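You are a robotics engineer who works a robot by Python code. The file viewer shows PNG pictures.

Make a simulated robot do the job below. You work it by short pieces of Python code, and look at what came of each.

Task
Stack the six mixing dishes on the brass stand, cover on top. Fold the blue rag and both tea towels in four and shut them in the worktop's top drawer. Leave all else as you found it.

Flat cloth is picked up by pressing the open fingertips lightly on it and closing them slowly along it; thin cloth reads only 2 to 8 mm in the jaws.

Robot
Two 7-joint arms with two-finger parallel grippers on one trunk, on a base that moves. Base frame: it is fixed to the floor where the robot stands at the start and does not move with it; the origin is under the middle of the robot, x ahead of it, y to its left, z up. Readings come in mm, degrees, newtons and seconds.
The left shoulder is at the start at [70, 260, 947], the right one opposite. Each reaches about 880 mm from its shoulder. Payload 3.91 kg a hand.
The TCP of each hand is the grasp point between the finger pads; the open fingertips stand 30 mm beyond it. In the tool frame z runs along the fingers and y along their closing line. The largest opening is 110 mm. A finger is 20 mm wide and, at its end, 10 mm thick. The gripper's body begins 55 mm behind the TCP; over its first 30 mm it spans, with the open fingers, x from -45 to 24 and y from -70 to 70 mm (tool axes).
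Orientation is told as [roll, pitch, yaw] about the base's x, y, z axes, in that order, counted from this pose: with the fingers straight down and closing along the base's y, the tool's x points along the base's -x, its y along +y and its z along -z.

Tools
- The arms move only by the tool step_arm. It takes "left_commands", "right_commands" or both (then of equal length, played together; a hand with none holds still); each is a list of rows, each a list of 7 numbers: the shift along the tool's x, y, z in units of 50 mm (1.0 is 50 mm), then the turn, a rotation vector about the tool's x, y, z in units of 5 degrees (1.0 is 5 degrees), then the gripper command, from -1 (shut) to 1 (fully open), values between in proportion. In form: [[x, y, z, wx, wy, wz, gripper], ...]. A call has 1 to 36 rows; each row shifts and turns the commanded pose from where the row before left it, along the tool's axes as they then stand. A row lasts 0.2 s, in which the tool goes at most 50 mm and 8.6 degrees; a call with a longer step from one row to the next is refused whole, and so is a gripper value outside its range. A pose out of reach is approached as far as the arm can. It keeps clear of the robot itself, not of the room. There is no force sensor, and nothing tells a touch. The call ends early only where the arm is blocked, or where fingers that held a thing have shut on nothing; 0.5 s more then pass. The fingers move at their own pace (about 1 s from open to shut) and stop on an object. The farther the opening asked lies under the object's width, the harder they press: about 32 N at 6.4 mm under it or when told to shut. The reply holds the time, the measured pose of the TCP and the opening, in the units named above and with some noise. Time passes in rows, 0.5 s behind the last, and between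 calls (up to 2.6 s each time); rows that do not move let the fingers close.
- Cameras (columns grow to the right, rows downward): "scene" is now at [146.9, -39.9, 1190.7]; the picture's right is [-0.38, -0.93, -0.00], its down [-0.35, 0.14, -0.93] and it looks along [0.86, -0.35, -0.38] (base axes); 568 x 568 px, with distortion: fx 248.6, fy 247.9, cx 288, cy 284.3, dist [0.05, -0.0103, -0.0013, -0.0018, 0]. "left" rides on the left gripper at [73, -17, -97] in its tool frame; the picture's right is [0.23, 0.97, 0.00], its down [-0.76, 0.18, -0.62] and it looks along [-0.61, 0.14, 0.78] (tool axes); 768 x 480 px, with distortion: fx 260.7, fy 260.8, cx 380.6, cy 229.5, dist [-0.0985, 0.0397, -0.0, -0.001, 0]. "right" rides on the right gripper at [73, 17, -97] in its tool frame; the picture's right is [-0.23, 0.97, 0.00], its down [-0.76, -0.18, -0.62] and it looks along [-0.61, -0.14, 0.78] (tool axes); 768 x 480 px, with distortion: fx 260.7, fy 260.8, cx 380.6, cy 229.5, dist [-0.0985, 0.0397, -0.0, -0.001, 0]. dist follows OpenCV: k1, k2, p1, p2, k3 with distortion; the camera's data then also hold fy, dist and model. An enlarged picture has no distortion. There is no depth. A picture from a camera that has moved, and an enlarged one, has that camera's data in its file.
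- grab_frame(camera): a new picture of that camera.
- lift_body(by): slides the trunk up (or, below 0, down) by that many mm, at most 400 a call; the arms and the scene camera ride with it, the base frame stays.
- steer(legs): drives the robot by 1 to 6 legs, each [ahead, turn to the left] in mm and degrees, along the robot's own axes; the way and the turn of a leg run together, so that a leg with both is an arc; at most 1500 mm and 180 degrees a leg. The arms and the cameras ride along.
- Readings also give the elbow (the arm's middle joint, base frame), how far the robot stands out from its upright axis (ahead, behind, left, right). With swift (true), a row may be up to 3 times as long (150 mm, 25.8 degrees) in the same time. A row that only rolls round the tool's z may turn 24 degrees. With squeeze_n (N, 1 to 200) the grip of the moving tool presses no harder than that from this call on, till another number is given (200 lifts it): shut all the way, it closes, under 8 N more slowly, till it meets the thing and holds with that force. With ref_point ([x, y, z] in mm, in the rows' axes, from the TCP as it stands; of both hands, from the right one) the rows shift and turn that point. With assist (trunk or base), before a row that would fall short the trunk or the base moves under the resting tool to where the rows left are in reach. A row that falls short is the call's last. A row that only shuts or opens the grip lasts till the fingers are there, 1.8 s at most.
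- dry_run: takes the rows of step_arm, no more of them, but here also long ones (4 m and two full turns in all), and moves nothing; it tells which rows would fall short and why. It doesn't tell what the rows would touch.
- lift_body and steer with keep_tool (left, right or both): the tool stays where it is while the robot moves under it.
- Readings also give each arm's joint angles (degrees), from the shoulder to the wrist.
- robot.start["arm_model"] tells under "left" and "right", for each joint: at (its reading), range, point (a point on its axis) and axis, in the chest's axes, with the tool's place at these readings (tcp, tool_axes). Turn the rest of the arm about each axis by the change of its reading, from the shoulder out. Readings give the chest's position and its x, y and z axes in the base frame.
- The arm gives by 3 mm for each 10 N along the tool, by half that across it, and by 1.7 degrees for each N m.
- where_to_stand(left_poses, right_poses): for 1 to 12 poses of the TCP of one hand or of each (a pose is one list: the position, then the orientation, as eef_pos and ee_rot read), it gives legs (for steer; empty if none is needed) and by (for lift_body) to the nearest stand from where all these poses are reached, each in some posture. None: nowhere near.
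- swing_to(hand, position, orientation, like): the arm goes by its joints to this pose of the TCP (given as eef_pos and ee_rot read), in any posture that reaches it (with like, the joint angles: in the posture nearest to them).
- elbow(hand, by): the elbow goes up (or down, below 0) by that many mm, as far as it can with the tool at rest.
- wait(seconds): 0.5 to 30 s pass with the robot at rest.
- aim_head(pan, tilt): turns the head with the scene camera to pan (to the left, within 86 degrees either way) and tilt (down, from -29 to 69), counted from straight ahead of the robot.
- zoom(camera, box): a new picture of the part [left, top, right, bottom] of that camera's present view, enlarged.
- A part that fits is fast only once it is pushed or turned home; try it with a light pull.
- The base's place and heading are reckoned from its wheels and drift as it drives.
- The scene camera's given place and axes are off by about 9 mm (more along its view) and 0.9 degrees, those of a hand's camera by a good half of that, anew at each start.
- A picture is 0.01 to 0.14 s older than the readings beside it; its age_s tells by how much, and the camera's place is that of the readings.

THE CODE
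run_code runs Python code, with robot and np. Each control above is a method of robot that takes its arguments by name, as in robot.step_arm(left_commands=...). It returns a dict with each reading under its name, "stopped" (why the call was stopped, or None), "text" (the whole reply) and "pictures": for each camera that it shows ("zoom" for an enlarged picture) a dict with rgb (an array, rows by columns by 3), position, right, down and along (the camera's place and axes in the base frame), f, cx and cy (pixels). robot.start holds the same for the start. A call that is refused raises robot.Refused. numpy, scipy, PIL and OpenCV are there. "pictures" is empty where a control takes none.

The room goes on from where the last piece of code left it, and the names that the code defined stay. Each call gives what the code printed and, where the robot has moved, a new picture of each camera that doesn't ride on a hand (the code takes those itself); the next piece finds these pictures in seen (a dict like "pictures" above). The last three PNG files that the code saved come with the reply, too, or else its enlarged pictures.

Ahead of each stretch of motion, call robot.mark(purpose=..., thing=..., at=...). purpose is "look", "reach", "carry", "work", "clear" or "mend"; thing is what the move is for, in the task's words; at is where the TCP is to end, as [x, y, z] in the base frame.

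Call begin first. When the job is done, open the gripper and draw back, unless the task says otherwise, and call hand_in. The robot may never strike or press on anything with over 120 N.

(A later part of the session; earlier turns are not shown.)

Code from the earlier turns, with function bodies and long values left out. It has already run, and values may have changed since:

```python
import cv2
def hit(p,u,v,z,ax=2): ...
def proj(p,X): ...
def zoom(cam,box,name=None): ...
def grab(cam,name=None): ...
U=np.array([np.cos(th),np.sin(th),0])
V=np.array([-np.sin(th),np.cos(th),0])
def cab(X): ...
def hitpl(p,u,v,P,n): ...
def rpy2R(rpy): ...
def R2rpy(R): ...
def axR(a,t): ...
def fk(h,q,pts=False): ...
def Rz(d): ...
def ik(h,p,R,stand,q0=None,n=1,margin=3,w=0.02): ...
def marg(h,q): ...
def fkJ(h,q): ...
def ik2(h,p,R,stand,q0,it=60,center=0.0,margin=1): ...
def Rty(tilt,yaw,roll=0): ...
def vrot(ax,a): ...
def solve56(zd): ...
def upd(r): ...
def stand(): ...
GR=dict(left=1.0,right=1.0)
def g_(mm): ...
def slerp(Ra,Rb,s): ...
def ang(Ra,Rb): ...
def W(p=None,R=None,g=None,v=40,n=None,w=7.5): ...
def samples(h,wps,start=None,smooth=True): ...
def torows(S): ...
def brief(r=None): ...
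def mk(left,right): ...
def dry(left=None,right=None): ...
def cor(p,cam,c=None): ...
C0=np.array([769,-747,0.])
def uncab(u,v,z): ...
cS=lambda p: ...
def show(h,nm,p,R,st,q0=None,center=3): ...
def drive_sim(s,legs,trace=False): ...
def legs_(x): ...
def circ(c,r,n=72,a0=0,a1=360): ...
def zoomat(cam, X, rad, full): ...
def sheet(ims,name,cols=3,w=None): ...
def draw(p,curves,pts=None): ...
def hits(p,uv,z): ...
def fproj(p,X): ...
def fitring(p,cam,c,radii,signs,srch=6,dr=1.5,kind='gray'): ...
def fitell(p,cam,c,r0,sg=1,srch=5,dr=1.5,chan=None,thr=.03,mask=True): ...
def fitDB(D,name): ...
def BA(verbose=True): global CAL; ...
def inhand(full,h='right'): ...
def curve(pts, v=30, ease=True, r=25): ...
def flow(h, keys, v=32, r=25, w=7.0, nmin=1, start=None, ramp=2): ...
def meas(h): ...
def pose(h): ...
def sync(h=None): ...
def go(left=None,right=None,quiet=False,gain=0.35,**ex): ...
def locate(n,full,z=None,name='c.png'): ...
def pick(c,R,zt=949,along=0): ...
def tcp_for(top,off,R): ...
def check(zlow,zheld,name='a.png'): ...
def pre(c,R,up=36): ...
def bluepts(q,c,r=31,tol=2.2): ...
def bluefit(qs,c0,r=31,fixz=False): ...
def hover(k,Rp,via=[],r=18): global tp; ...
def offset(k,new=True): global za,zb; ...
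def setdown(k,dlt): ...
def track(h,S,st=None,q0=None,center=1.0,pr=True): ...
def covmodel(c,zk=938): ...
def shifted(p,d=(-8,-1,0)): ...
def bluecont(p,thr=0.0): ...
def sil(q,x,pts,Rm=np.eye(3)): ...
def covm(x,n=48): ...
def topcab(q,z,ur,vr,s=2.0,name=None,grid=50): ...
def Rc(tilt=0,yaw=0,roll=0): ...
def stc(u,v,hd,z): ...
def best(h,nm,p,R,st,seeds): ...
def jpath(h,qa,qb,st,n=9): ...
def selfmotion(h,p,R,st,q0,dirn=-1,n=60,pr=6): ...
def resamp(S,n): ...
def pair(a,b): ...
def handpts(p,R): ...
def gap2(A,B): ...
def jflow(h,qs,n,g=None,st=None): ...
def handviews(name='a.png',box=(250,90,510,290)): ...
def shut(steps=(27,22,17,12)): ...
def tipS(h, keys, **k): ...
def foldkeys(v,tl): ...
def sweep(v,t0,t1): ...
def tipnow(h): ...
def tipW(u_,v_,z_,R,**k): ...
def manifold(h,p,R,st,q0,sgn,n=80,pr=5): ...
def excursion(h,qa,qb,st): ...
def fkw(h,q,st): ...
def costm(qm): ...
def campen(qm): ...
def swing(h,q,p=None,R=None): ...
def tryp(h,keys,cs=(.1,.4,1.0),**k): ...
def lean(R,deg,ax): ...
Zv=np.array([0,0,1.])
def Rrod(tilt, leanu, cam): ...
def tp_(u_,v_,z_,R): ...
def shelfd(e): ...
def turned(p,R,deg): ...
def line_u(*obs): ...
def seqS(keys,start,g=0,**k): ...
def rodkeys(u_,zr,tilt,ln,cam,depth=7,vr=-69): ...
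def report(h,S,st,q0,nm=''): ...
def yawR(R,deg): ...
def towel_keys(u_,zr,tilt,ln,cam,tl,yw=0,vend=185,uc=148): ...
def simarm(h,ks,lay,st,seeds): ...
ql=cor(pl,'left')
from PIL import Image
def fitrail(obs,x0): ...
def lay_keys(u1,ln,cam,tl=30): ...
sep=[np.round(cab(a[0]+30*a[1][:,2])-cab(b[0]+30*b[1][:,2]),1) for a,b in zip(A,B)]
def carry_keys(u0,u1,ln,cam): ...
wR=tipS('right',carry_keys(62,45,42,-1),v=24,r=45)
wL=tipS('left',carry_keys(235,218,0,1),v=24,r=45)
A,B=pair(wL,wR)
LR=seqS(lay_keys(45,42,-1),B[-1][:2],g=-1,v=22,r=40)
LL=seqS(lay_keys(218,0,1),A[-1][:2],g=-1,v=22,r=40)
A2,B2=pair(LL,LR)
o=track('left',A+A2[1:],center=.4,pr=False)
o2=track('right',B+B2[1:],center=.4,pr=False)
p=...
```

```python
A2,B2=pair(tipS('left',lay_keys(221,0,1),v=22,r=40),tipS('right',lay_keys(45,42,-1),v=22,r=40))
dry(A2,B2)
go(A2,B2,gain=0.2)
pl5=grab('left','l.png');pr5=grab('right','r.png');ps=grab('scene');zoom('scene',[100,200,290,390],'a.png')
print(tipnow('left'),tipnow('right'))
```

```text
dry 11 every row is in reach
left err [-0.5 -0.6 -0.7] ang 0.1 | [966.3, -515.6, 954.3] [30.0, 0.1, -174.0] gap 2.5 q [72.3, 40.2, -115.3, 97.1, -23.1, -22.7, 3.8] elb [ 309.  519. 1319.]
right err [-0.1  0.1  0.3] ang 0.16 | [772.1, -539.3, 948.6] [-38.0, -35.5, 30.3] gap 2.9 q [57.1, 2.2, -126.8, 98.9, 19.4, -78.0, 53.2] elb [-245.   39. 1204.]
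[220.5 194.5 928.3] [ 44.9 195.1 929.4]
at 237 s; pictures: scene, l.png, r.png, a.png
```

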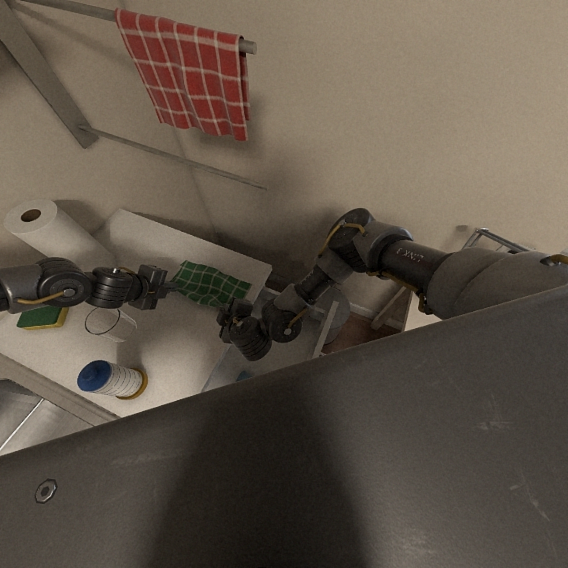

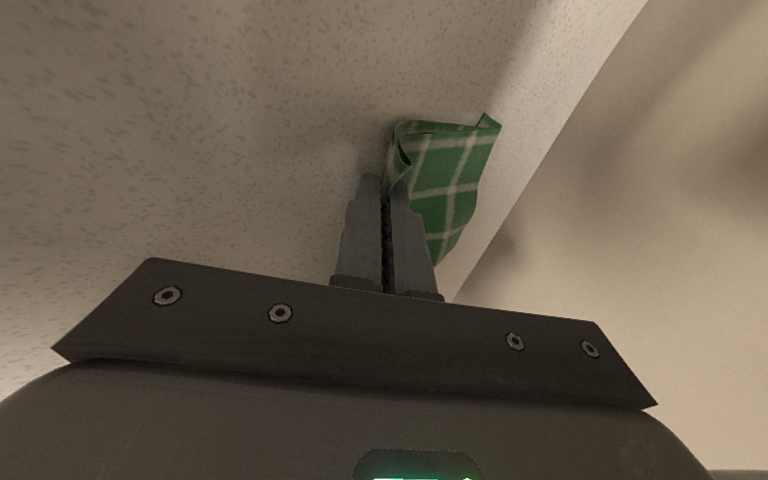

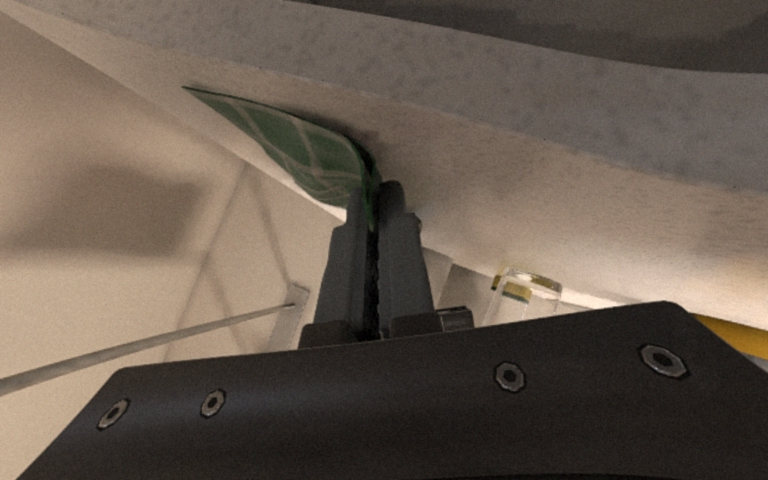

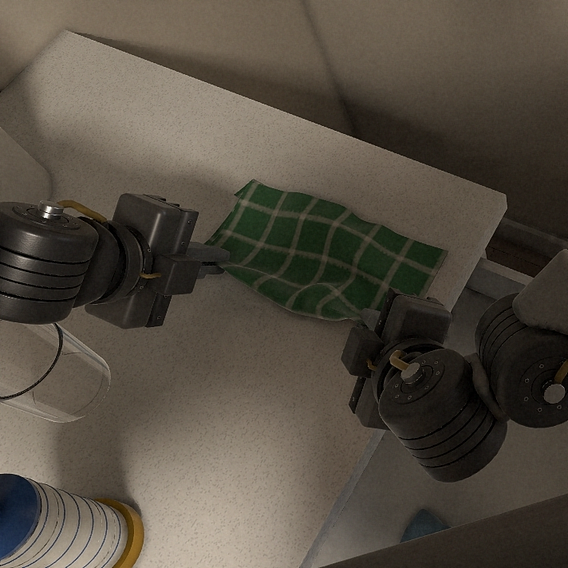

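```python
zs=zoom('scene',[140,230,280,370])
topcab(cS(zs),913,(-20,300),(0,260),2.5,'a.png',50);
```

```text
at 237 s; pictures: a.png
```

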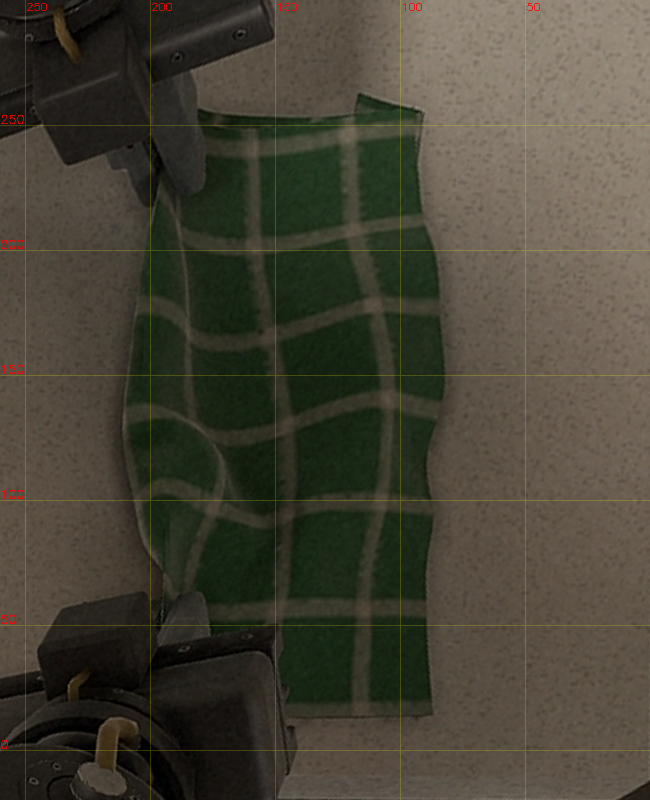

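```python
za=zoom('left',[370,80,530,180],'a.png');zb=zoom('right',[170,70,410,220],'b.png')
# front layer, as it hung: rectify on plane v=-55
def sideview(q,vpl,ur,zr,s=3):
    uu,zz=np.meshgrid(np.arange(ur[0],ur[1],1/s),np.arange(zr[1],zr[0],-1/s))
    X=C0+uu[...,None]*U+vpl*V+zz[...,None]*Zv
    P=proj(q,X.reshape(-1,3)).reshape(*uu.shape,2).astype(np.float32)
    im=cv2.remap(np.array(q['rgb']).astype(np.uint8),P[...,0],P[...,1],cv2.INTER_CUBIC)
    for z in range(int(np.ceil(zr[0]/20)*20),zr[1],20):
        y=int((zr[1]-z)*s);cv2.line(im,(0,y),(25,y),(255,255,0),1);cv2.putText(im,str(z),(28,y+4),0,.4,(255,0,0),1)
    return im
im1=sideview(ql,-55,(0,290),(990,1190),2.5);im2=sideview(cS(p if isinstance(p,dict) else ps),-55,(0,290),(990,1190),2.5)
Image.fromarray(np.hstack([im1,im2])).save('c.png')
```

```text
at 237 s; pictures: a.png, b.png, c.png
```

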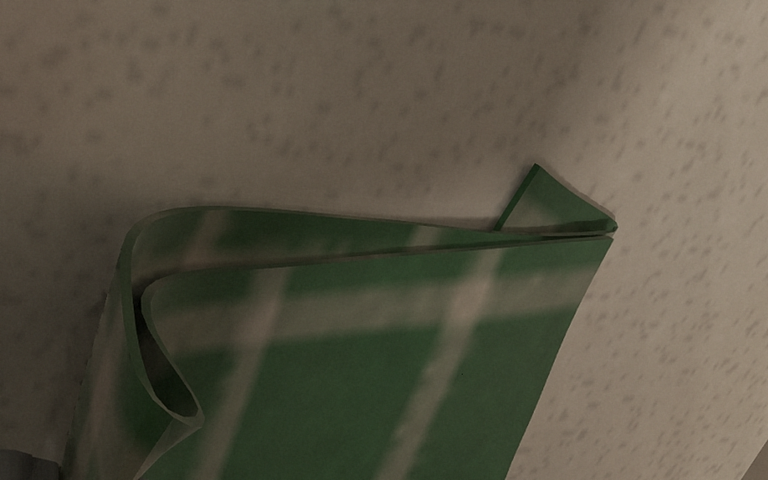

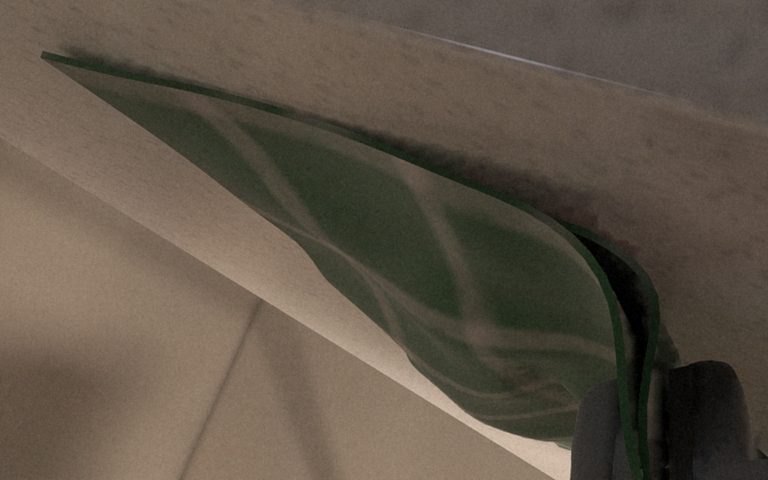

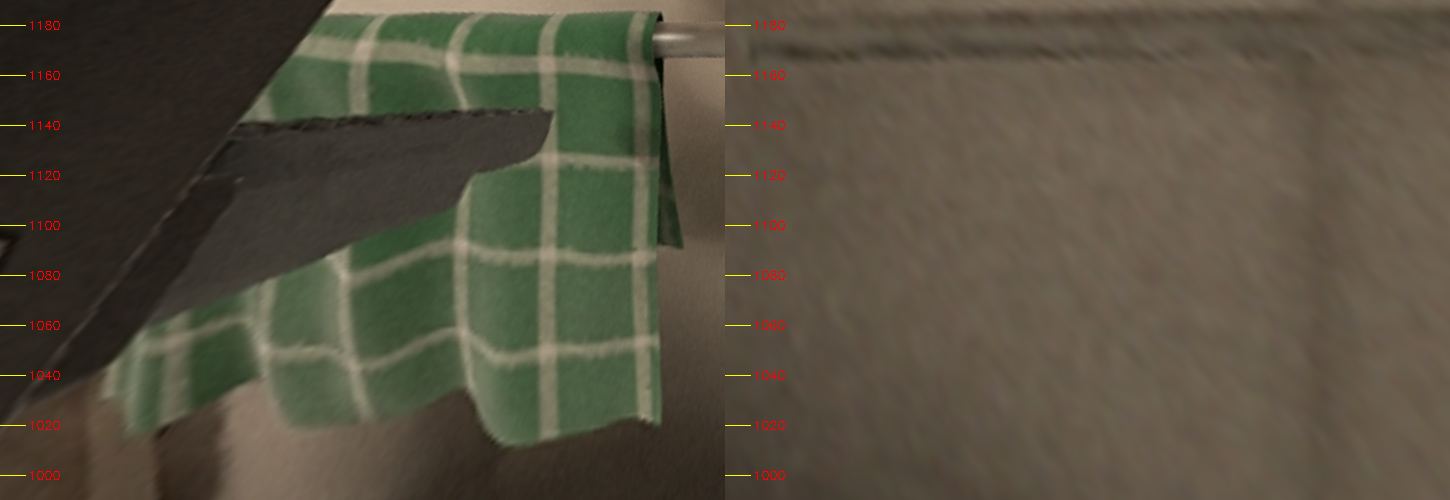

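```python
def flip_keys(u_,lns,cam):
    T=[(u_,225,1000,30),(u_,272,1072,30),(u_,215,1036,26),(u_,150,1000,20),(u_,112,958,10),(u_,90,928,2)]
    return [(a,b,c,Rrod(t,ln,cam)) for (a,b,c,t),ln in zip(T,lns)]
def rest_keys(u_,ln,cam):
    return [(u_,130,965,Rrod(0,ln,cam)),(u_,215,945,Rrod(0,ln,cam)),(u_,215,912,Rrod(0,ln,cam)),(u_,170,1000,Rrod(10,ln,cam)),(u_,50,1030,Rrod(15,ln,cam)),(u_,175,925,Rrod(35,ln,cam))]
for ln in (15,25):
    wR=tipS('right',flip_keys(45,[42]*6,-1),v=24,r=25);wR+=seqS(rest_keys(45,ln,-1),wR[-1][:2],g=-1,v=30)[1:]
    o=track('right',wR,center=.4,pr=False);print('ln',ln)
    for (p_,R,g),x in list(zip(wR,o))[::3]: print(np.round(cab(p_+30*R[:,2])),'e',x[0].round(),'elb',x[2:5].round(),x[5:].round())
wL=tipS('left',flip_keys(220,[0]*6,1),v=24,r=25);wL+=seqS(rest_keys(212,0,1),wL[-1][:2],g=-1,v=30)[1:]
o=track('left',wL,center=.4,pr=False)
for (p_,R,g),x in list(zip(wL,o))[::3]: print(np.round(cab(p_+30*R[:,2])),'e',x[0].round(),'elb',x[2:5].round(),round(shelfd(x[2:5])),x[5:].round())
```

```text
ln 15
[ 45. 195. 929.] e 0.0 elb [-246.   39. 1203.] [  57.    2. -127.   99.   19.  -78.   53.]
[ 45. 213. 972.] e 0.0 elb [-241.   37. 1209.] [  58.    2. -122.  106.   17.  -85.   51.]
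[  45.  247. 1034.] e 0.0 elb [-230.   49. 1208.] [  57.    0. -114.  114.   14.  -95.   46.]
[  45.  232. 1047.] e 0.0 elb [-253.   38. 1197.] [  54.    4. -108.  116.   13.  -94.   41.]
[  45.  171. 1012.] e 0.0 elb [-344.   40. 1142.] [ 41.  15. -89. 113.  10. -78.  27.]
[ 45. 119. 965.] e 0.0 elb [-403.  114. 1082.] [ 21.  13. -51. 104. -23. -62.  27.]
[ 45.  90. 928.] e 0.0 elb [-400.  114. 1083.] [ 20.  12. -40.  93. -39. -49.  35.]
[ 45. 108. 945.] e 0.0 elb [-328.  116. 1100.] [ 27.   3. -34.  89. -71. -64.  59.]
[ 45. 156. 959.] e 0.0 elb [-228.   23. 1241.] [ 60.   3. -83.  85. -77. -37. 112.]
[ 45. 208. 926.] e 0.0 elb [-205.   48. 1238.] [ 60.  -2. -93.  84. -70. -37. 117.]
[ 45. 163. 999.] e 0.0 elb [-169.   29. 1334.] [  77.   -5. -103.   93.  -75.  -31.  135.]
[  45.   81. 1022.] e 0.0 elb [-191.   -5. 1380.] [  85.    1. -108.   93.  -69.  -26.  128.]
[ 45. 109. 980.] e 0.0 elb [-149.   48. 1354.] [  81.  -10. -117.   89.  -73.  -35.  138.]
[ 45. 168. 931.] e 3.0 elb [-122.  135. 1286.] [  69.  -22. -121.   76.  -83.  -46.  145.]
ln 25
[ 45. 195. 929.] e 0.0 elb [-246.   39. 1203.] [  57.    2. -127.   99.   19.  -78.   53.]
[ 45. 213. 972.] e 0.0 elb [-241.   37. 1209.] [  58.    2. -122.  106.   17.  -85.   51.]
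[  45.  247. 1034.] e 0.0 elb [-230.   49. 1208.] [  57.    0. -114.  114.   14.  -95.   46.]
[  45.  232. 1047.] e 0.0 elb [-253.   38. 1197.] [  54.    4. -108.  116.   13.  -94.   41.]
[  45.  171. 1012.] e 0.0 elb [-344.   40. 1142.] [ 41.  15. -89. 113.  10. -78.  27.]
[ 45. 119. 965.] e 0.0 elb [-403.  114. 1082.] [ 21.  13. -51. 104. -23. -62.  27.]
[ 45.  90. 928.] e 0.0 elb [-400.  114. 1083.] [ 20.  12. -40.  93. -39. -49.  35.]
[ 45. 120. 954.] e 0.0 elb [-318.  119. 1102.] [ 28.   2. -34.  91. -77. -65.  65.]
[ 45. 201. 947.] e 0.0 elb [-277.   66. 1155.] [ 43.   4. -68.  93. -74. -56.  99.]
[ 45. 185. 970.] e 0.0 elb [-250.   45. 1193.] [ 51.   3. -77.  96. -80. -56. 112.]
[  45.  114. 1014.] e 0.0 elb [-230.  -15. 1304.] [ 72.   7. -95. 100. -72. -44. 123.]
[  45.   84. 1001.] e 0.0 elb [-226.  -16. 1311.] [  73.    6. -101.   98.  -69.  -48.  121.]
[ 45. 152. 944.] e 0.0 elb [-155.   81. 1276.] [  68.  -12. -116.   88.  -79.  -59.  140.]
[221. 195. 929.] e 0.0 elb [ 310.  520. 1318.] 198 [  72.   40. -115.   97.  -24.  -23.    4.]
[220. 213. 972.] e 0.0 elb [ 321.  546. 1343.] 171 [  76.   45. -112.  106.  -29.  -25.    6.]
[ 220.  247. 1034.] e 0.0 elb [ 331.  587. 1379.] 133 [  82.   53. -110.  117.  -38.  -25.   12.]
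[ 220.  232. 1047.] e 0.0 elb [ 330.  564. 1390.] 124 [  85.   49. -108.  116.  -44.  -23.   17.]
[ 220.  171. 1012.] e 0.0 elb [ 311.  482. 1374.] 145 [  83.   37. -108.  100.  -47.  -17.   18.]
[220. 119. 965.] e 0.0 elb [ 262.  389. 1354.] 186 [  80.   20. -110.   75.  -54.   -6.   15.]
[220.  90. 928.] e 0.0 elb [ 178.  310. 1326.] 261 [  77.    3. -116.   42.  -60.   10.    6.]
[212. 138. 960.] e 0.0 elb [ 231.  350. 1356.] 203 [  81.   13. -112.   65.  -65.    2.   15.]
[212. 215. 928.] e 0.0 elb [ 271.  409. 1340.] 193 [  78.   23. -113.   82.  -61.   -7.   19.]
[212. 171. 992.] e 0.0 elb [ 285.  420. 1376.] 155 [  84.   26. -109.   88.  -59.   -9.   22.]
[ 212.   87. 1021.] e 0.0 elb [ 256.  373. 1388.] 163 [  86.   18. -108.   75.  -58.   -4.   18.]
[212. 106. 983.] e 0.0 elb [ 282.  424. 1351.] 178 [  79.   26. -108.   85.  -45.  -14.   15.]
[212. 167. 931.] e 0.0 elb [ 303.  517. 1299.] 218 [  68.   39. -109.   95.  -22.  -24.    0.]
at 237 s; pictures: none, as the robot has not moved
```

```python
def yk(keys,yw,uc=135,vc=150):
    c,s=np.cos(np.radians(yw)),np.sin(np.radians(yw))
    return [(uc+(k[0]-uc)*c-(k[1]-vc)*s,vc+(k[0]-uc)*s+(k[1]-vc)*c,k[2],Rz(yw)@k[3],*k[4:]) for k in keys]
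def rest_keys(u_,ln,cam,tl):
    return [(u_,130,965,Rrod(0,ln,cam)),(u_,215,945,Rrod(0,ln,cam)),(u_,215,912,Rrod(0,ln,cam)),(u_,170,1000,Rrod(5,ln,cam)),(u_,50,1030,Rrod(12,ln,cam)),(u_,175,925,Rrod(tl,ln,cam)),(u_,200,922,Rrod(tl,ln,cam))]
for yw,ln,tl in ((0,20,20),(0,20,30),(12,18,30),(20,15,30),(20,15,38),(28,10,35)):
    fk=flip_keys(52,[42]*6,-1);fk=[yk([k],yw*f)[0] for k,f in zip(fk,(.4,1,1,1,1,1))]
    wR=tipS('right',fk,v=24,r=25);n1=len(wR);wR+=seqS(yk(rest_keys(52,ln,-1,tl),yw),wR[-1][:2],g=-1,v=30)[1:]
    o=track('right',wR,center=.4,pr=False)
    fk=flip_keys(228,[0]*6,1);fk=[yk([k],yw*f)[0] for k,f in zip(fk,(.4,1,1,1,1,1))]
    wL=tipS('left',fk,v=24,r=25);wL+=seqS(yk(rest_keys(222,0,1,tl),yw),wL[-1][:2],g=-1,v=30)[1:]
    o2=track('left',wL,center=.4,pr=False)
    gl=min(min(np.hypot(max(0,np.hypot(*(cab(X)[:2]-[281,360]))-39),max(0,X[2]-996))-r for X,r in zip(*handpts(a,b))) for a,b,g in wL)
    print(yw,ln,tl,'R e%.0f m%.0f dq%.0f'%(o[:,0].max(),o[:,1].min(),np.abs(np.diff(o[:,5:],axis=0)).max()),o[n1-1,5:].round(),o[-1,5:].round(),'| L e%.0f m%.0f shelf%.0f glass%.0f'%(o2[:,0].max(),o2[:,1].min(),min(shelfd(x) for x in o2[:,2:5]),gl))
```

```text
0 20 20 R e0 m4 dq32 [ 21.  11. -40.  92. -38. -49.  34.] [  65.  -13. -111.   84.  -73.  -50.  133.] | L e0 m19 shelf117 glass21
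0 20 30 R e0 m1 dq32 [ 21.  11. -40.  92. -38. -49.  34.] [  66.  -22. -119.   78.  -80.  -52.  144.] | L e0 m19 shelf117 glass16
12 18 30 R e0 m4 dq20 [ 25.   8. -31.  82. -53. -42.  26.] [  62.  -10. -109.   86.  -76.  -61.  121.] | L e0 m15 shelf121 glass14
20 15 30 R e0 m4 dq28 [ 33.  10. -37.  73. -57. -32.  25.] [  62.   -6. -108.   89.  -71.  -60.  108.] | L e0 m12 shelf120 glass9
20 15 38 R e0 m4 dq28 [ 33.  10. -37.  73. -57. -32.  25.] [  58.   -9. -108.   86.  -78.  -71.  112.] | L e0 m12 shelf120 glass-3
28 10 35 R e0 m13 dq19 [ 59.  17. -89.  69. -34.  -1.  50.] [  65.   -8. -114.   88.  -71.  -60.  106.] | L e0 m8 shelf113 glass10
at 237 s; pictures: none, as the robot has not moved
```

```python
kL_=[(221,228,1000,Rrod(30,0,1)),(221,274,1068,Rrod(28,0,1))];kR_=[(45,228,1000,Rrod(30,42,-1)),(45,274,1068,Rrod(28,42,-1))]
A,B=pair(tipS('left',kL_,v=26,r=40),tipS('right',kR_,v=26,r=40))
t=dry(A,B)
if 'every row' in t:
    robot.mark(purpose='mend',thing='green tea towel',at=[float(x) for x in B[-1][0]])
    go(A,B,gain=0.2)
    pl6=grab('left','l.png');pr6=grab('right','r.png');zoom('scene',[100,240,290,400],'a.png')
    print(tipnow('left'),tipnow('right'))
```

```text
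dry 9 every row is in reach
left err [ 0.1 -0.2 -0.1] ang 0.14 | [958.8, -437.6, 1094.4] [28.1, -0.1, -174.0] gap 2.5 q [90.5, 55.6, -113.9, 123.1, -42.5, -22.8, 17.5] elb [ 333.  605. 1414.]
right err [-0.6 -0.6  0.8] ang 0.1 | [763.5, -462.1, 1088.5] [-35.7, -36.2, 29.0] gap 2.9 q [54.9, -2.4, -108.5, 117.6, 14.4, -101.3, 42.0] elb [-221.   65. 1200.]
[ 221.1  273.7 1067.9] [  44.4  273.4 1068.8]
at 241 s; pictures: scene, l.png, r.png, a.png
```

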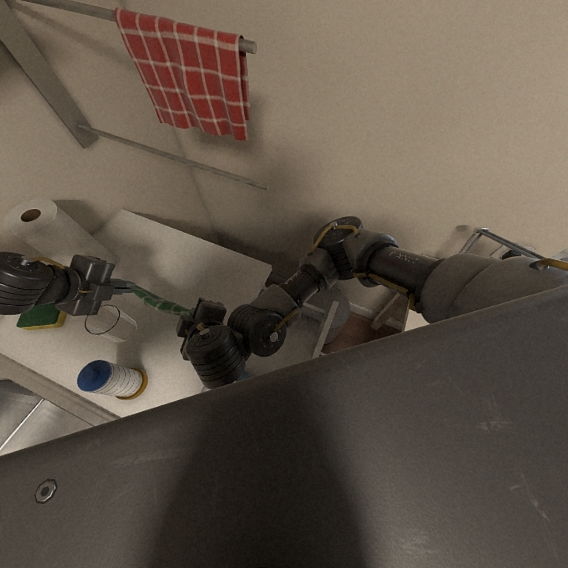

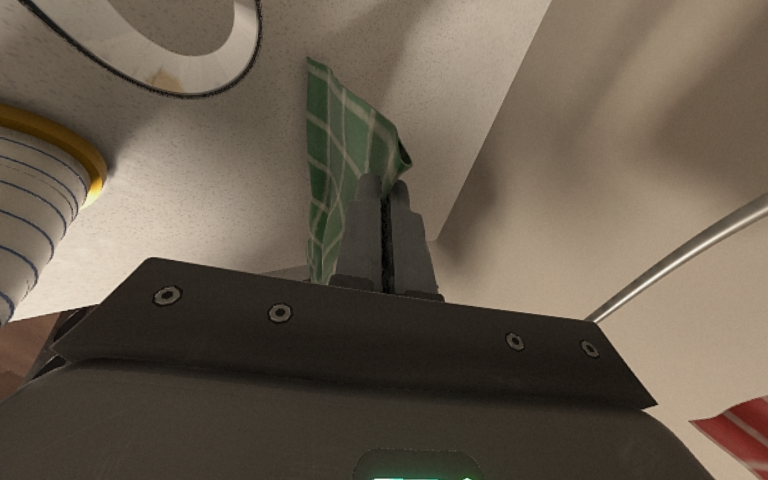

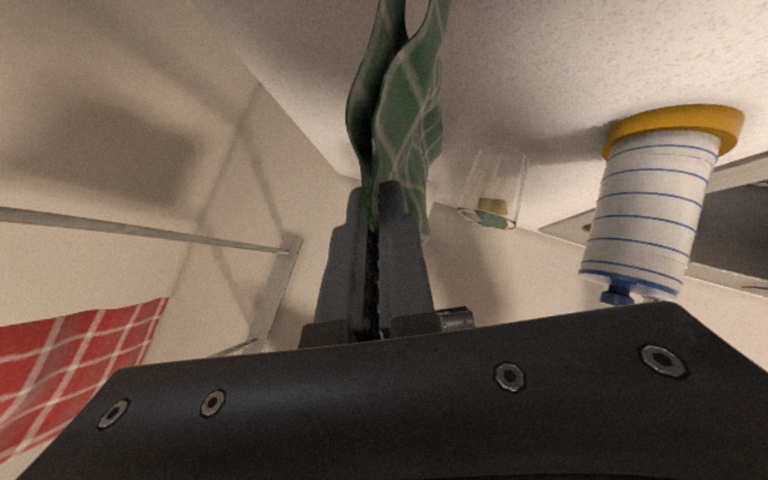

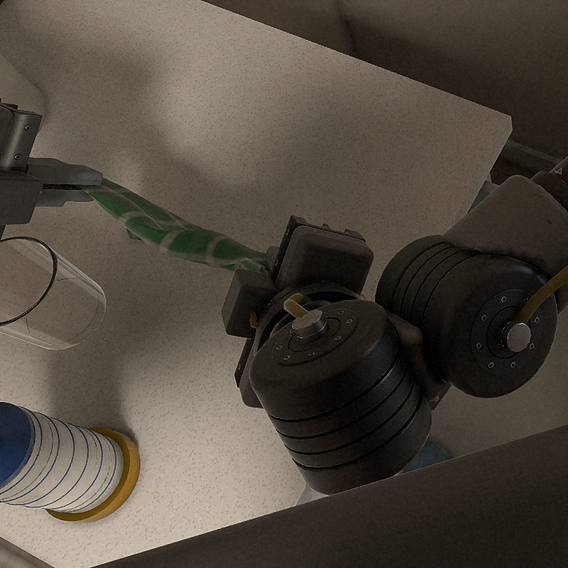

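```python
T=[(245,1048,27),(165,1012,22),(118,972,12),(86,928,2)]
A,B=pair(tipS('left',[(221,b,c,Rrod(t,0,1)) for b,c,t in T],v=21,r=40),tipS('right',[(45,b,c,Rrod(t,42,-1)) for b,c,t in T],v=21,r=40))
t=dry(A,B)
if 'every row' in t:
    robot.mark(purpose='mend',thing='green tea towel',at=[float(x) for x in B[-1][0]])
    go(A,B,gain=0.2)
    za=zoom('left',[220,60,460,210],'b.png');pr7=grab('right','r.png');zs=zoom('scene',[130,220,280,370])
    topcab(cS(zs),913,(-20,300),(0,260),2.5,'a.png',50)
    print(tipnow('left'),tipnow('right'))
```

```text
dry 14 every row is in reach
left err [-0.1 -1.2 -0.2] ang 0.33 | [979.6, -638.5, 957.8] [1.9, 0.1, -173.7] gap 2.5 q [78.2, 1.1, -122.1, 41.7, -56.8, 14.4, 9.6] elb [ 172.  304. 1331.]
right err [-0.1 -1.  -0.1] ang 0.27 | [784.6, -659.1, 950.2] [-2.4, -41.8, 7.6] gap 2.9 q [18.4, 9.9, -34.7, 92.7, -41.3, -50.5, 31.4] elb [-395.  130. 1076.]
[220.8  84.9 927.8] [ 44.7  85.1 927.9]
at 244 s; pictures: scene, b.png, r.png, a.png
```

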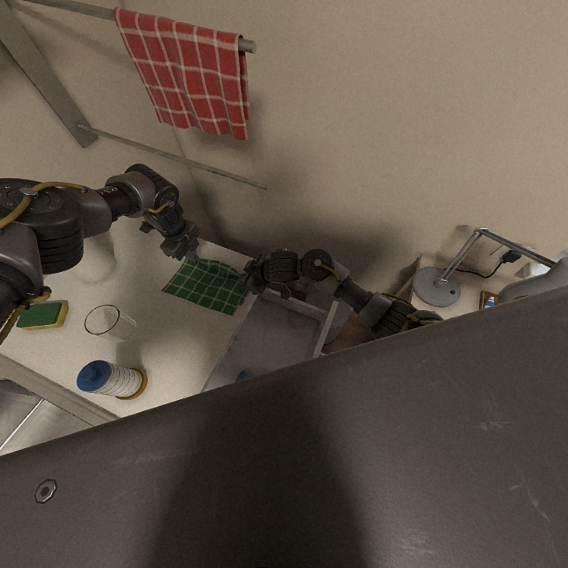

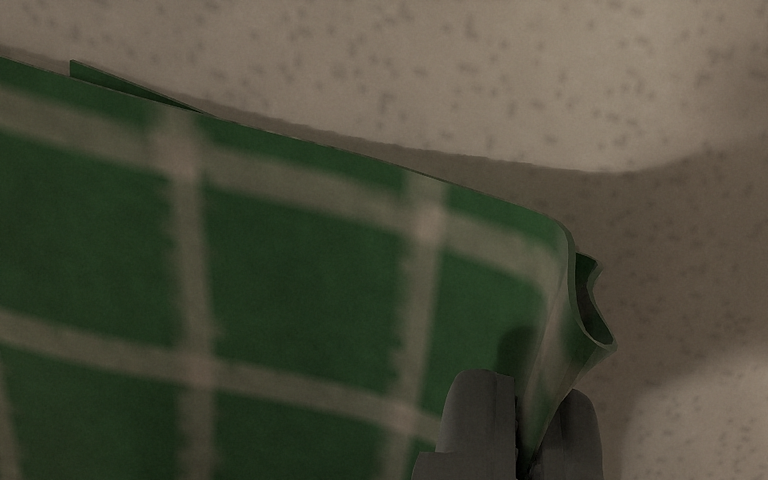

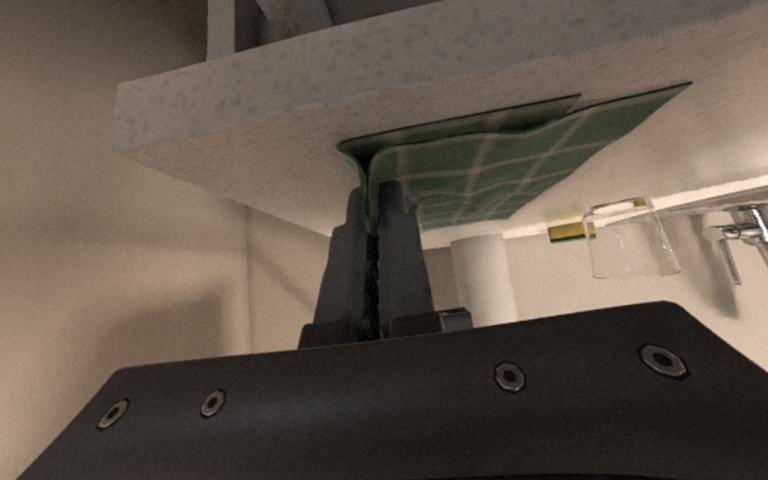

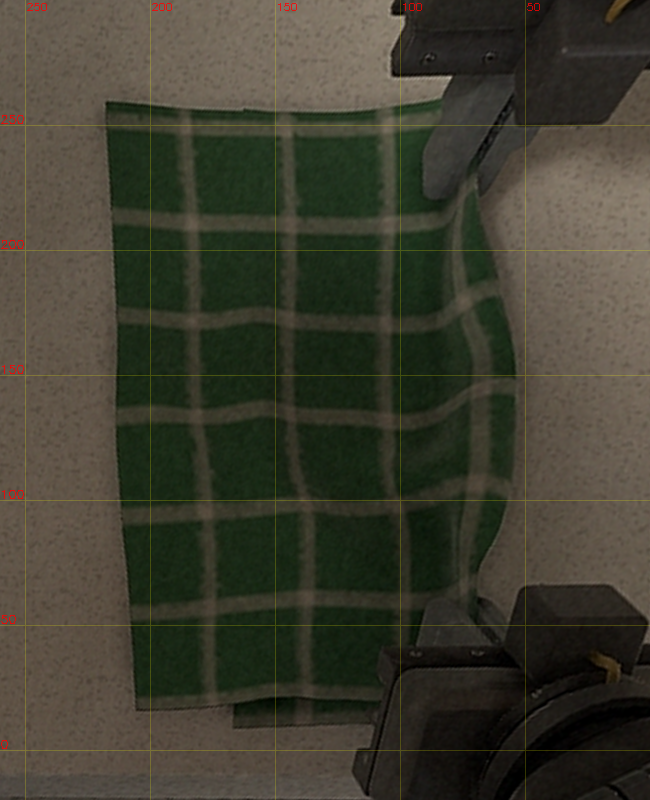

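```python
RhR=Rrod(3,20,-1);RhL=Rrod(3,0,1)
SL=samples('left',[W(g=g_(22),n=2)]);SR=samples('right',[W(g=g_(22),n=2)])
def seqG(keys,start,g0,**k):
    p,R=start[:2];old=GR['right'];GR['right']=g0
    S=flow('right',[(uncab(*k_[:3]),k_[3],*k_[4:]) for k_ in keys],start=(p+30*R[:,2],R),**k);GR['right']=old
    return [(p-30*R[:,2],R,g) for p,R,g in S]
a=seqG([(221,86,968,Rrod(3,0,1)),(222,150,966,RhL,g_(33)),(222,207,928,RhL)],SL[-1],g_(22),v=30,r=25)
b=seqG([(45,86,970,Rrod(3,38,-1)),(50,150,968,Rrod(3,26,-1),g_(33)),(52,198.5,930,RhR)],SR[-1],g_(22),v=30,r=25)
a,b=pair(a,b);A=SL+a[1:];B=SR+b[1:]
for h,S in(('left',A),('right',B)):
    o=track(h,S,center=.4,pr=False);print(h,o[:,0].max().round(1),o[:,1].min().round(),np.abs(np.diff(o[:,5:],axis=0)).max().round(),o[-1,2:].round())
a2=seqG(rest_keys(222,0,1,20)[2:],A[-1],-1,v=30);b2=seqG(rest_keys(52,20,-1,20)[2:],B[-1],-1,v=30);a2,b2=pair(a2,b2)
dry(A+a2[1:],B+b2[1:])
```

```text
left 0.0 24.0 11.0 [ 276.  415. 1345.   79.   25. -115.   82.  -57.   -7.   18.]
right 0.0 6.0 16.0 [-295.  224. 1080.   17.  -11.  -31.   88.  -63.  -87.   45.]
dry 26 every row is in reach
at 244 s; pictures: scene
```

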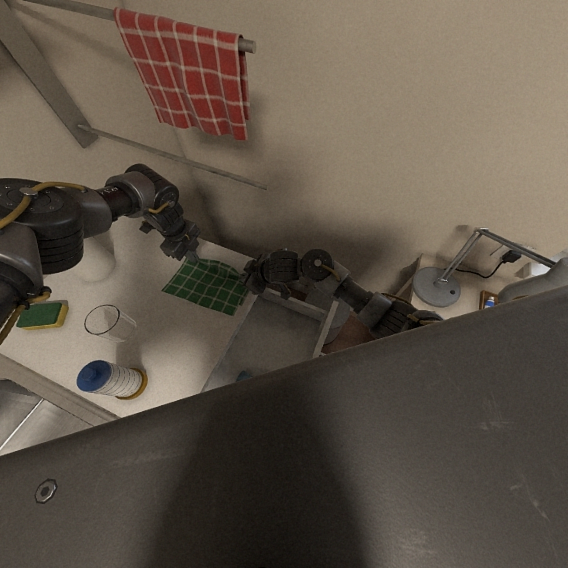

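```python
robot.mark(purpose='mend',thing='green tea towel',at=[float(x) for x in B[-1][0]])
go(A,B,gain=0.3,squeeze_n=200)
pl8=grab('left','l.png');pr8=grab('right','r.png');zs=zoom('scene',[130,220,280,370])
topcab(cS(zs),913,(-20,300),(0,260),2.5,'a.png',50)
print(tipnow('left'),tipnow('right'))
```

```text
left err [ 0.  -0.2 -0.3] ang 0.22 | [968.0, -516.6, 957.7] [3.0, 0.1, -173.8] gap 32.5 q [80.9, 23.7, -118.8, 82.3, -54.0, -5.3, 20.1] elb [ 274.  411. 1354.]
right err [-0.6 -0.3 -0.3] ang 0.13 | [789.0, -544.1, 957.9] [-3.2, -19.9, 7.2] gap 32.9 q [57.1, 0.2, -89.7, 87.3, -67.8, -45.3, 112.2] elb [-224.   44. 1220.]
[222.1 206.8 927.7] [ 51.3 198.2 929.7]
at 248 s; pictures: scene, l.png, r.png, a.png
```

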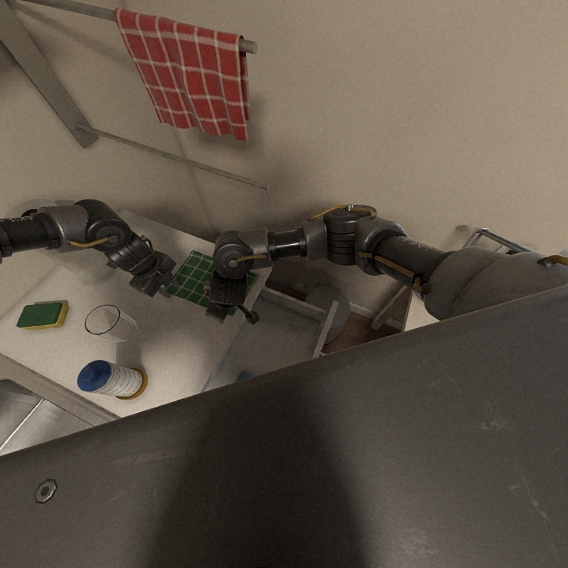

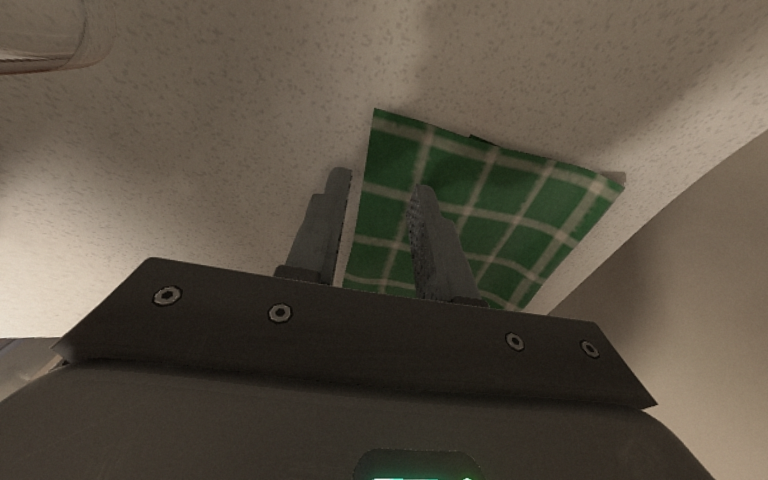

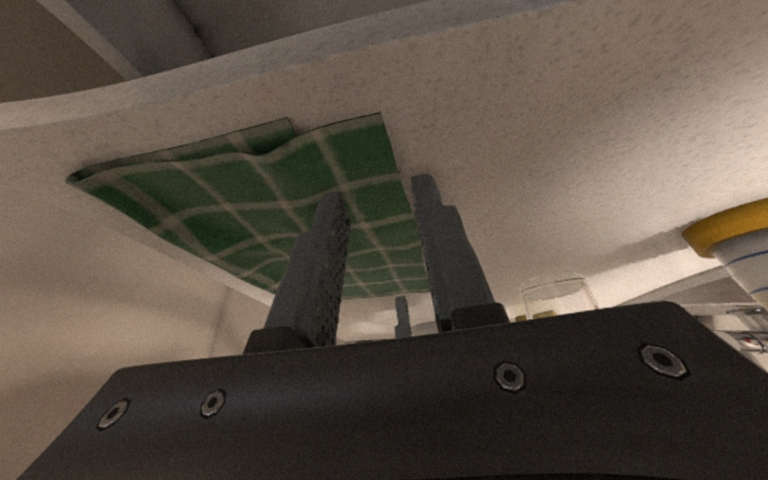

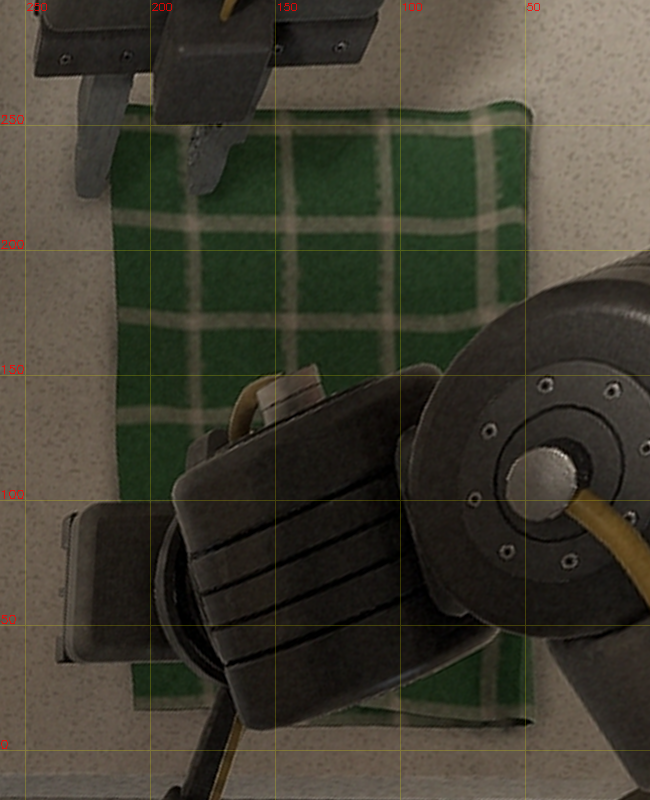

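```python
go([tipW(222,207,909.5,RhL,n=3),W(n=1)]+shut((28,23,18,13)),[tipW(52,198.5,912.3,RhR,n=3),W(n=1)]+shut((28,23,18,13)),gain=0)
za=zoom('left',[280,80,520,230],'a.png');zb=zoom('right',[250,90,490,240],'b.png')
print(tipnow('left'),tipnow('right'))
```

```text
left err [-0.3 -0.5  2.5] ang 0.25 | [967.7, -516.9, 942.0] [3.2, 0.1, -174.1] gap 6.8 q [79.0, 23.1, -119.0, 79.8, -52.5, -5.4, 18.3] elb [ 270.  408. 1342.]
right err [0.1 0.3 2.2] ang 0.25 | [789.7, -543.5, 942.7] [-3.1, -20.2, 7.0] gap 3.0 q [55.8, 0.4, -90.7, 85.2, -63.8, -45.5, 108.4] elb [-228.   46. 1212.]
[221.7 206.4 912. ] [ 52.2 198.8 914.6]
at 256 s; pictures: scene, a.png, b.png
```

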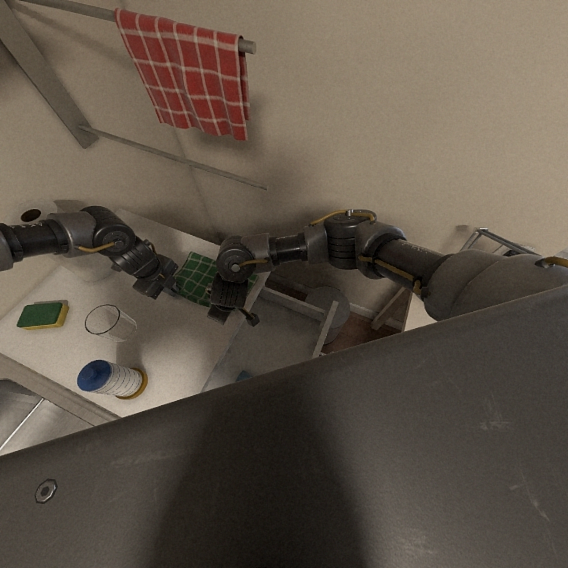

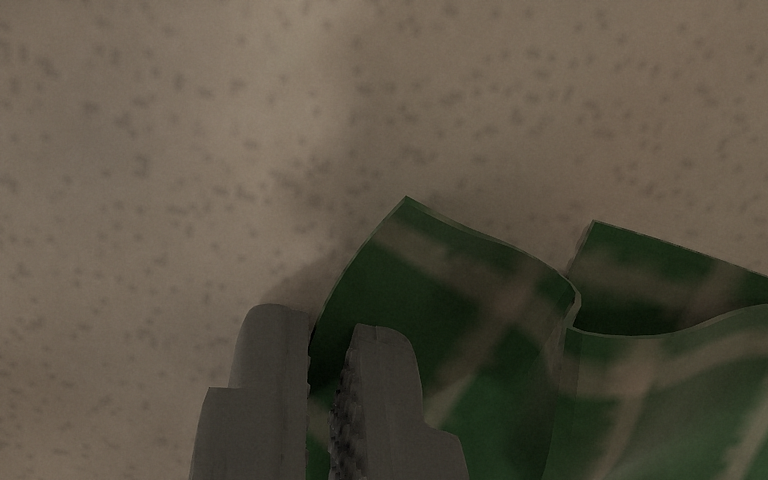

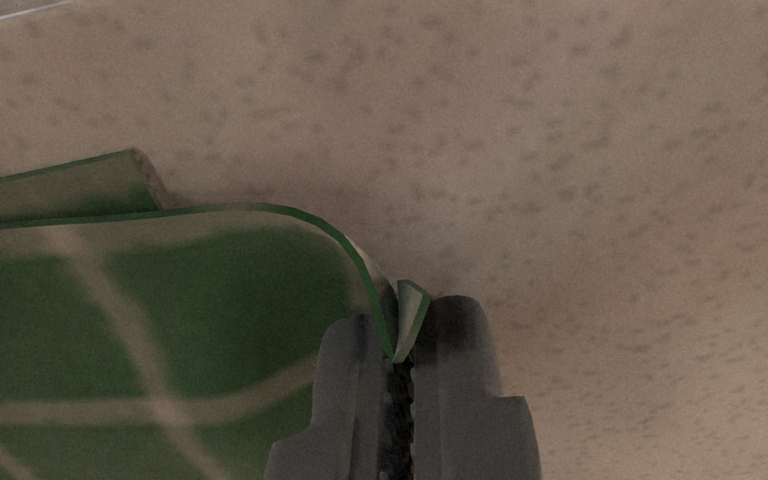

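```python
za=zoom('left',[330,140,450,230],'a.png');pl9=grab('left','l.png');zs=zoom('scene',[150,240,230,320],'b.png')
```

```text
at 256 s; pictures: a.png, l.png, b.png
```

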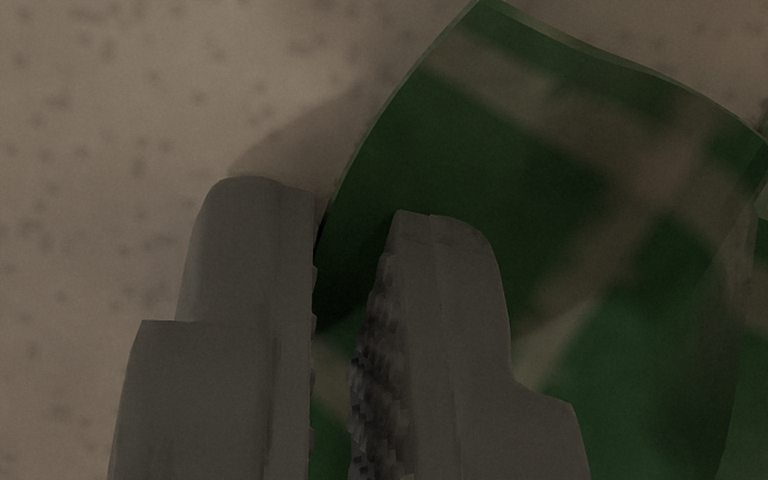

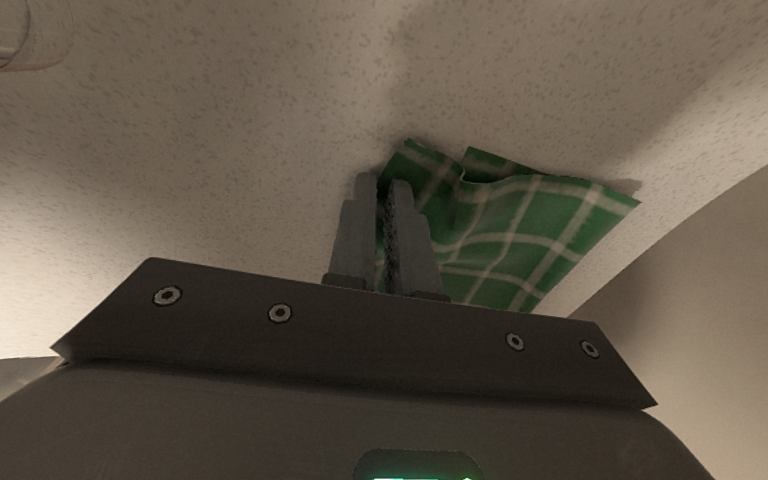

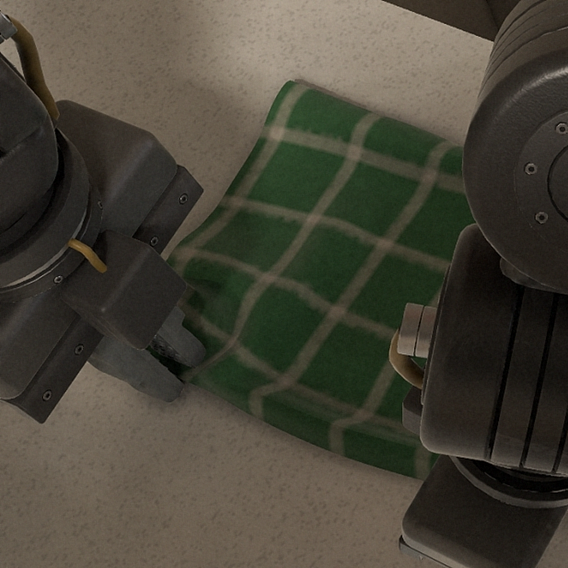

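```python
go([tipW(222,203,920,RhL,n=2),tipW(222,192,945,RhL,n=2)],[tipW(52,195,922,RhR,n=2),tipW(52,184,947,RhR,n=2)],gain=0)
pl9=grab('left','l.png');pr9=grab('right','r.png');zs=zoom('scene',[140,220,270,350],'b.png')
```

```text
left err [ 0.2 -0.1  0.1] ang 0.24 | [969.8, -531.4, 975.1] [3.1, -0.1, -174.2] gap 1.8 q [82.4, 22.6, -117.3, 81.1, -56.2, -3.5, 19.9] elb [ 271.  402. 1363.]
right err [-0.1  0.1  0.2] ang 0.18 | [791.0, -558.1, 975.4] [-3.0, -20.0, 7.0] gap 2.2 q [58.6, 1.4, -87.4, 89.0, -70.9, -44.0, 113.4] elb [-227.   34. 1228.]
at 257 s; pictures: scene, l.png, r.png, b.png
```

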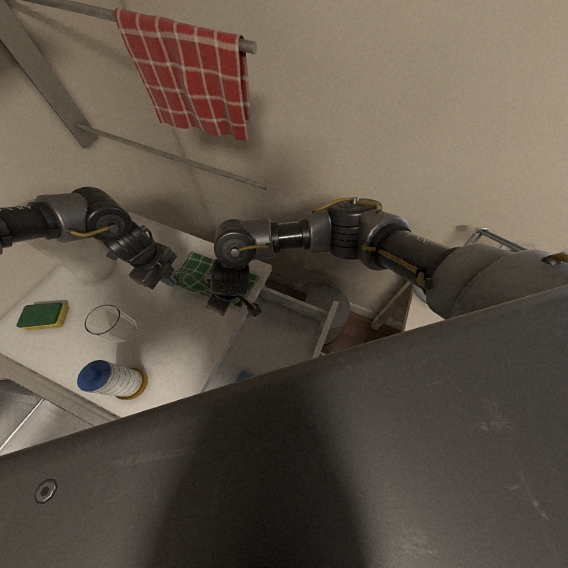

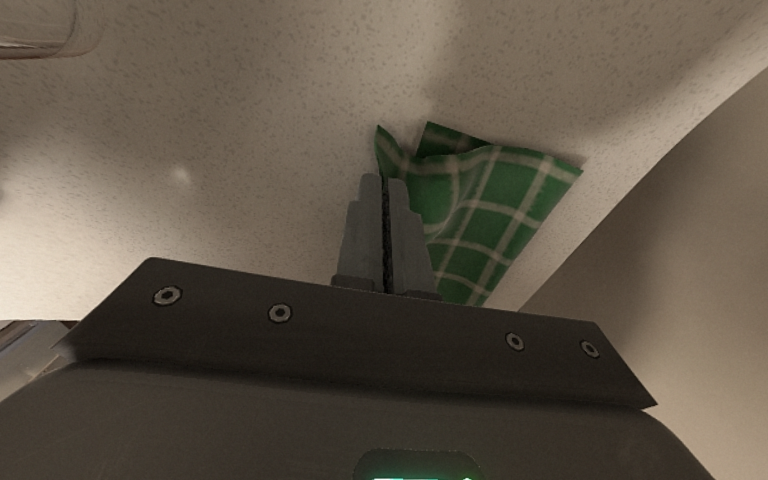

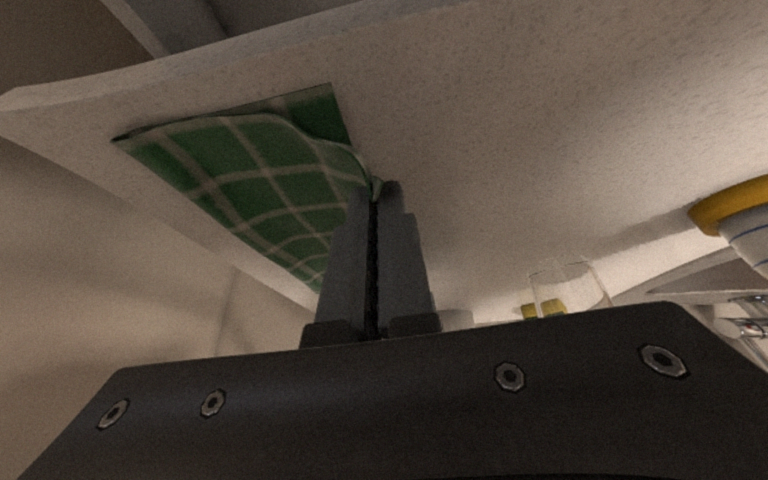

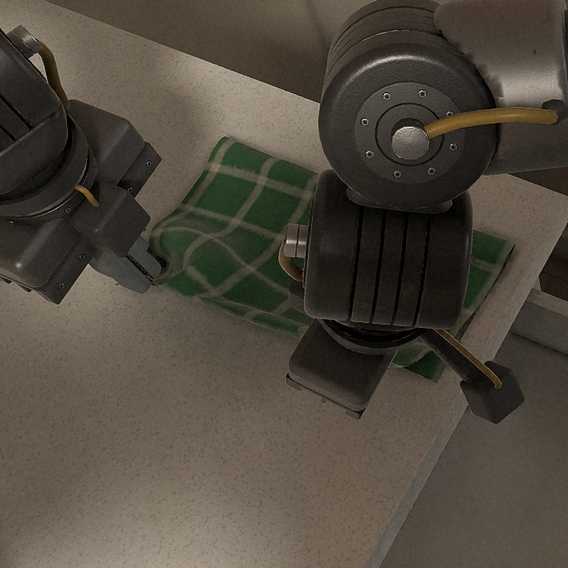

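```python
q9l=cor(pl9,'left');q9r=cor(pr9,'right')
print('far lower corner',cab(hit(q9l,428,122,912)),'far fold',cab(hit(q9l,583,171,914)))
print('near lower corner',cab(hit(q9r,330,84,912)),'near fold',cab(hit(q9r,111,140,914)))
zoom('left',[330,100,490,200],'a.png');zoom('right',[290,130,450,230],'b.png');
```

```text
far lower corner [252.6 171.5 912. ] far fold [248.   58.3 914. ]
near lower corner [  8.8 172.9 912. ] near fold [  7.3  52.9 914. ]
at 257 s; pictures: a.png, b.png
```

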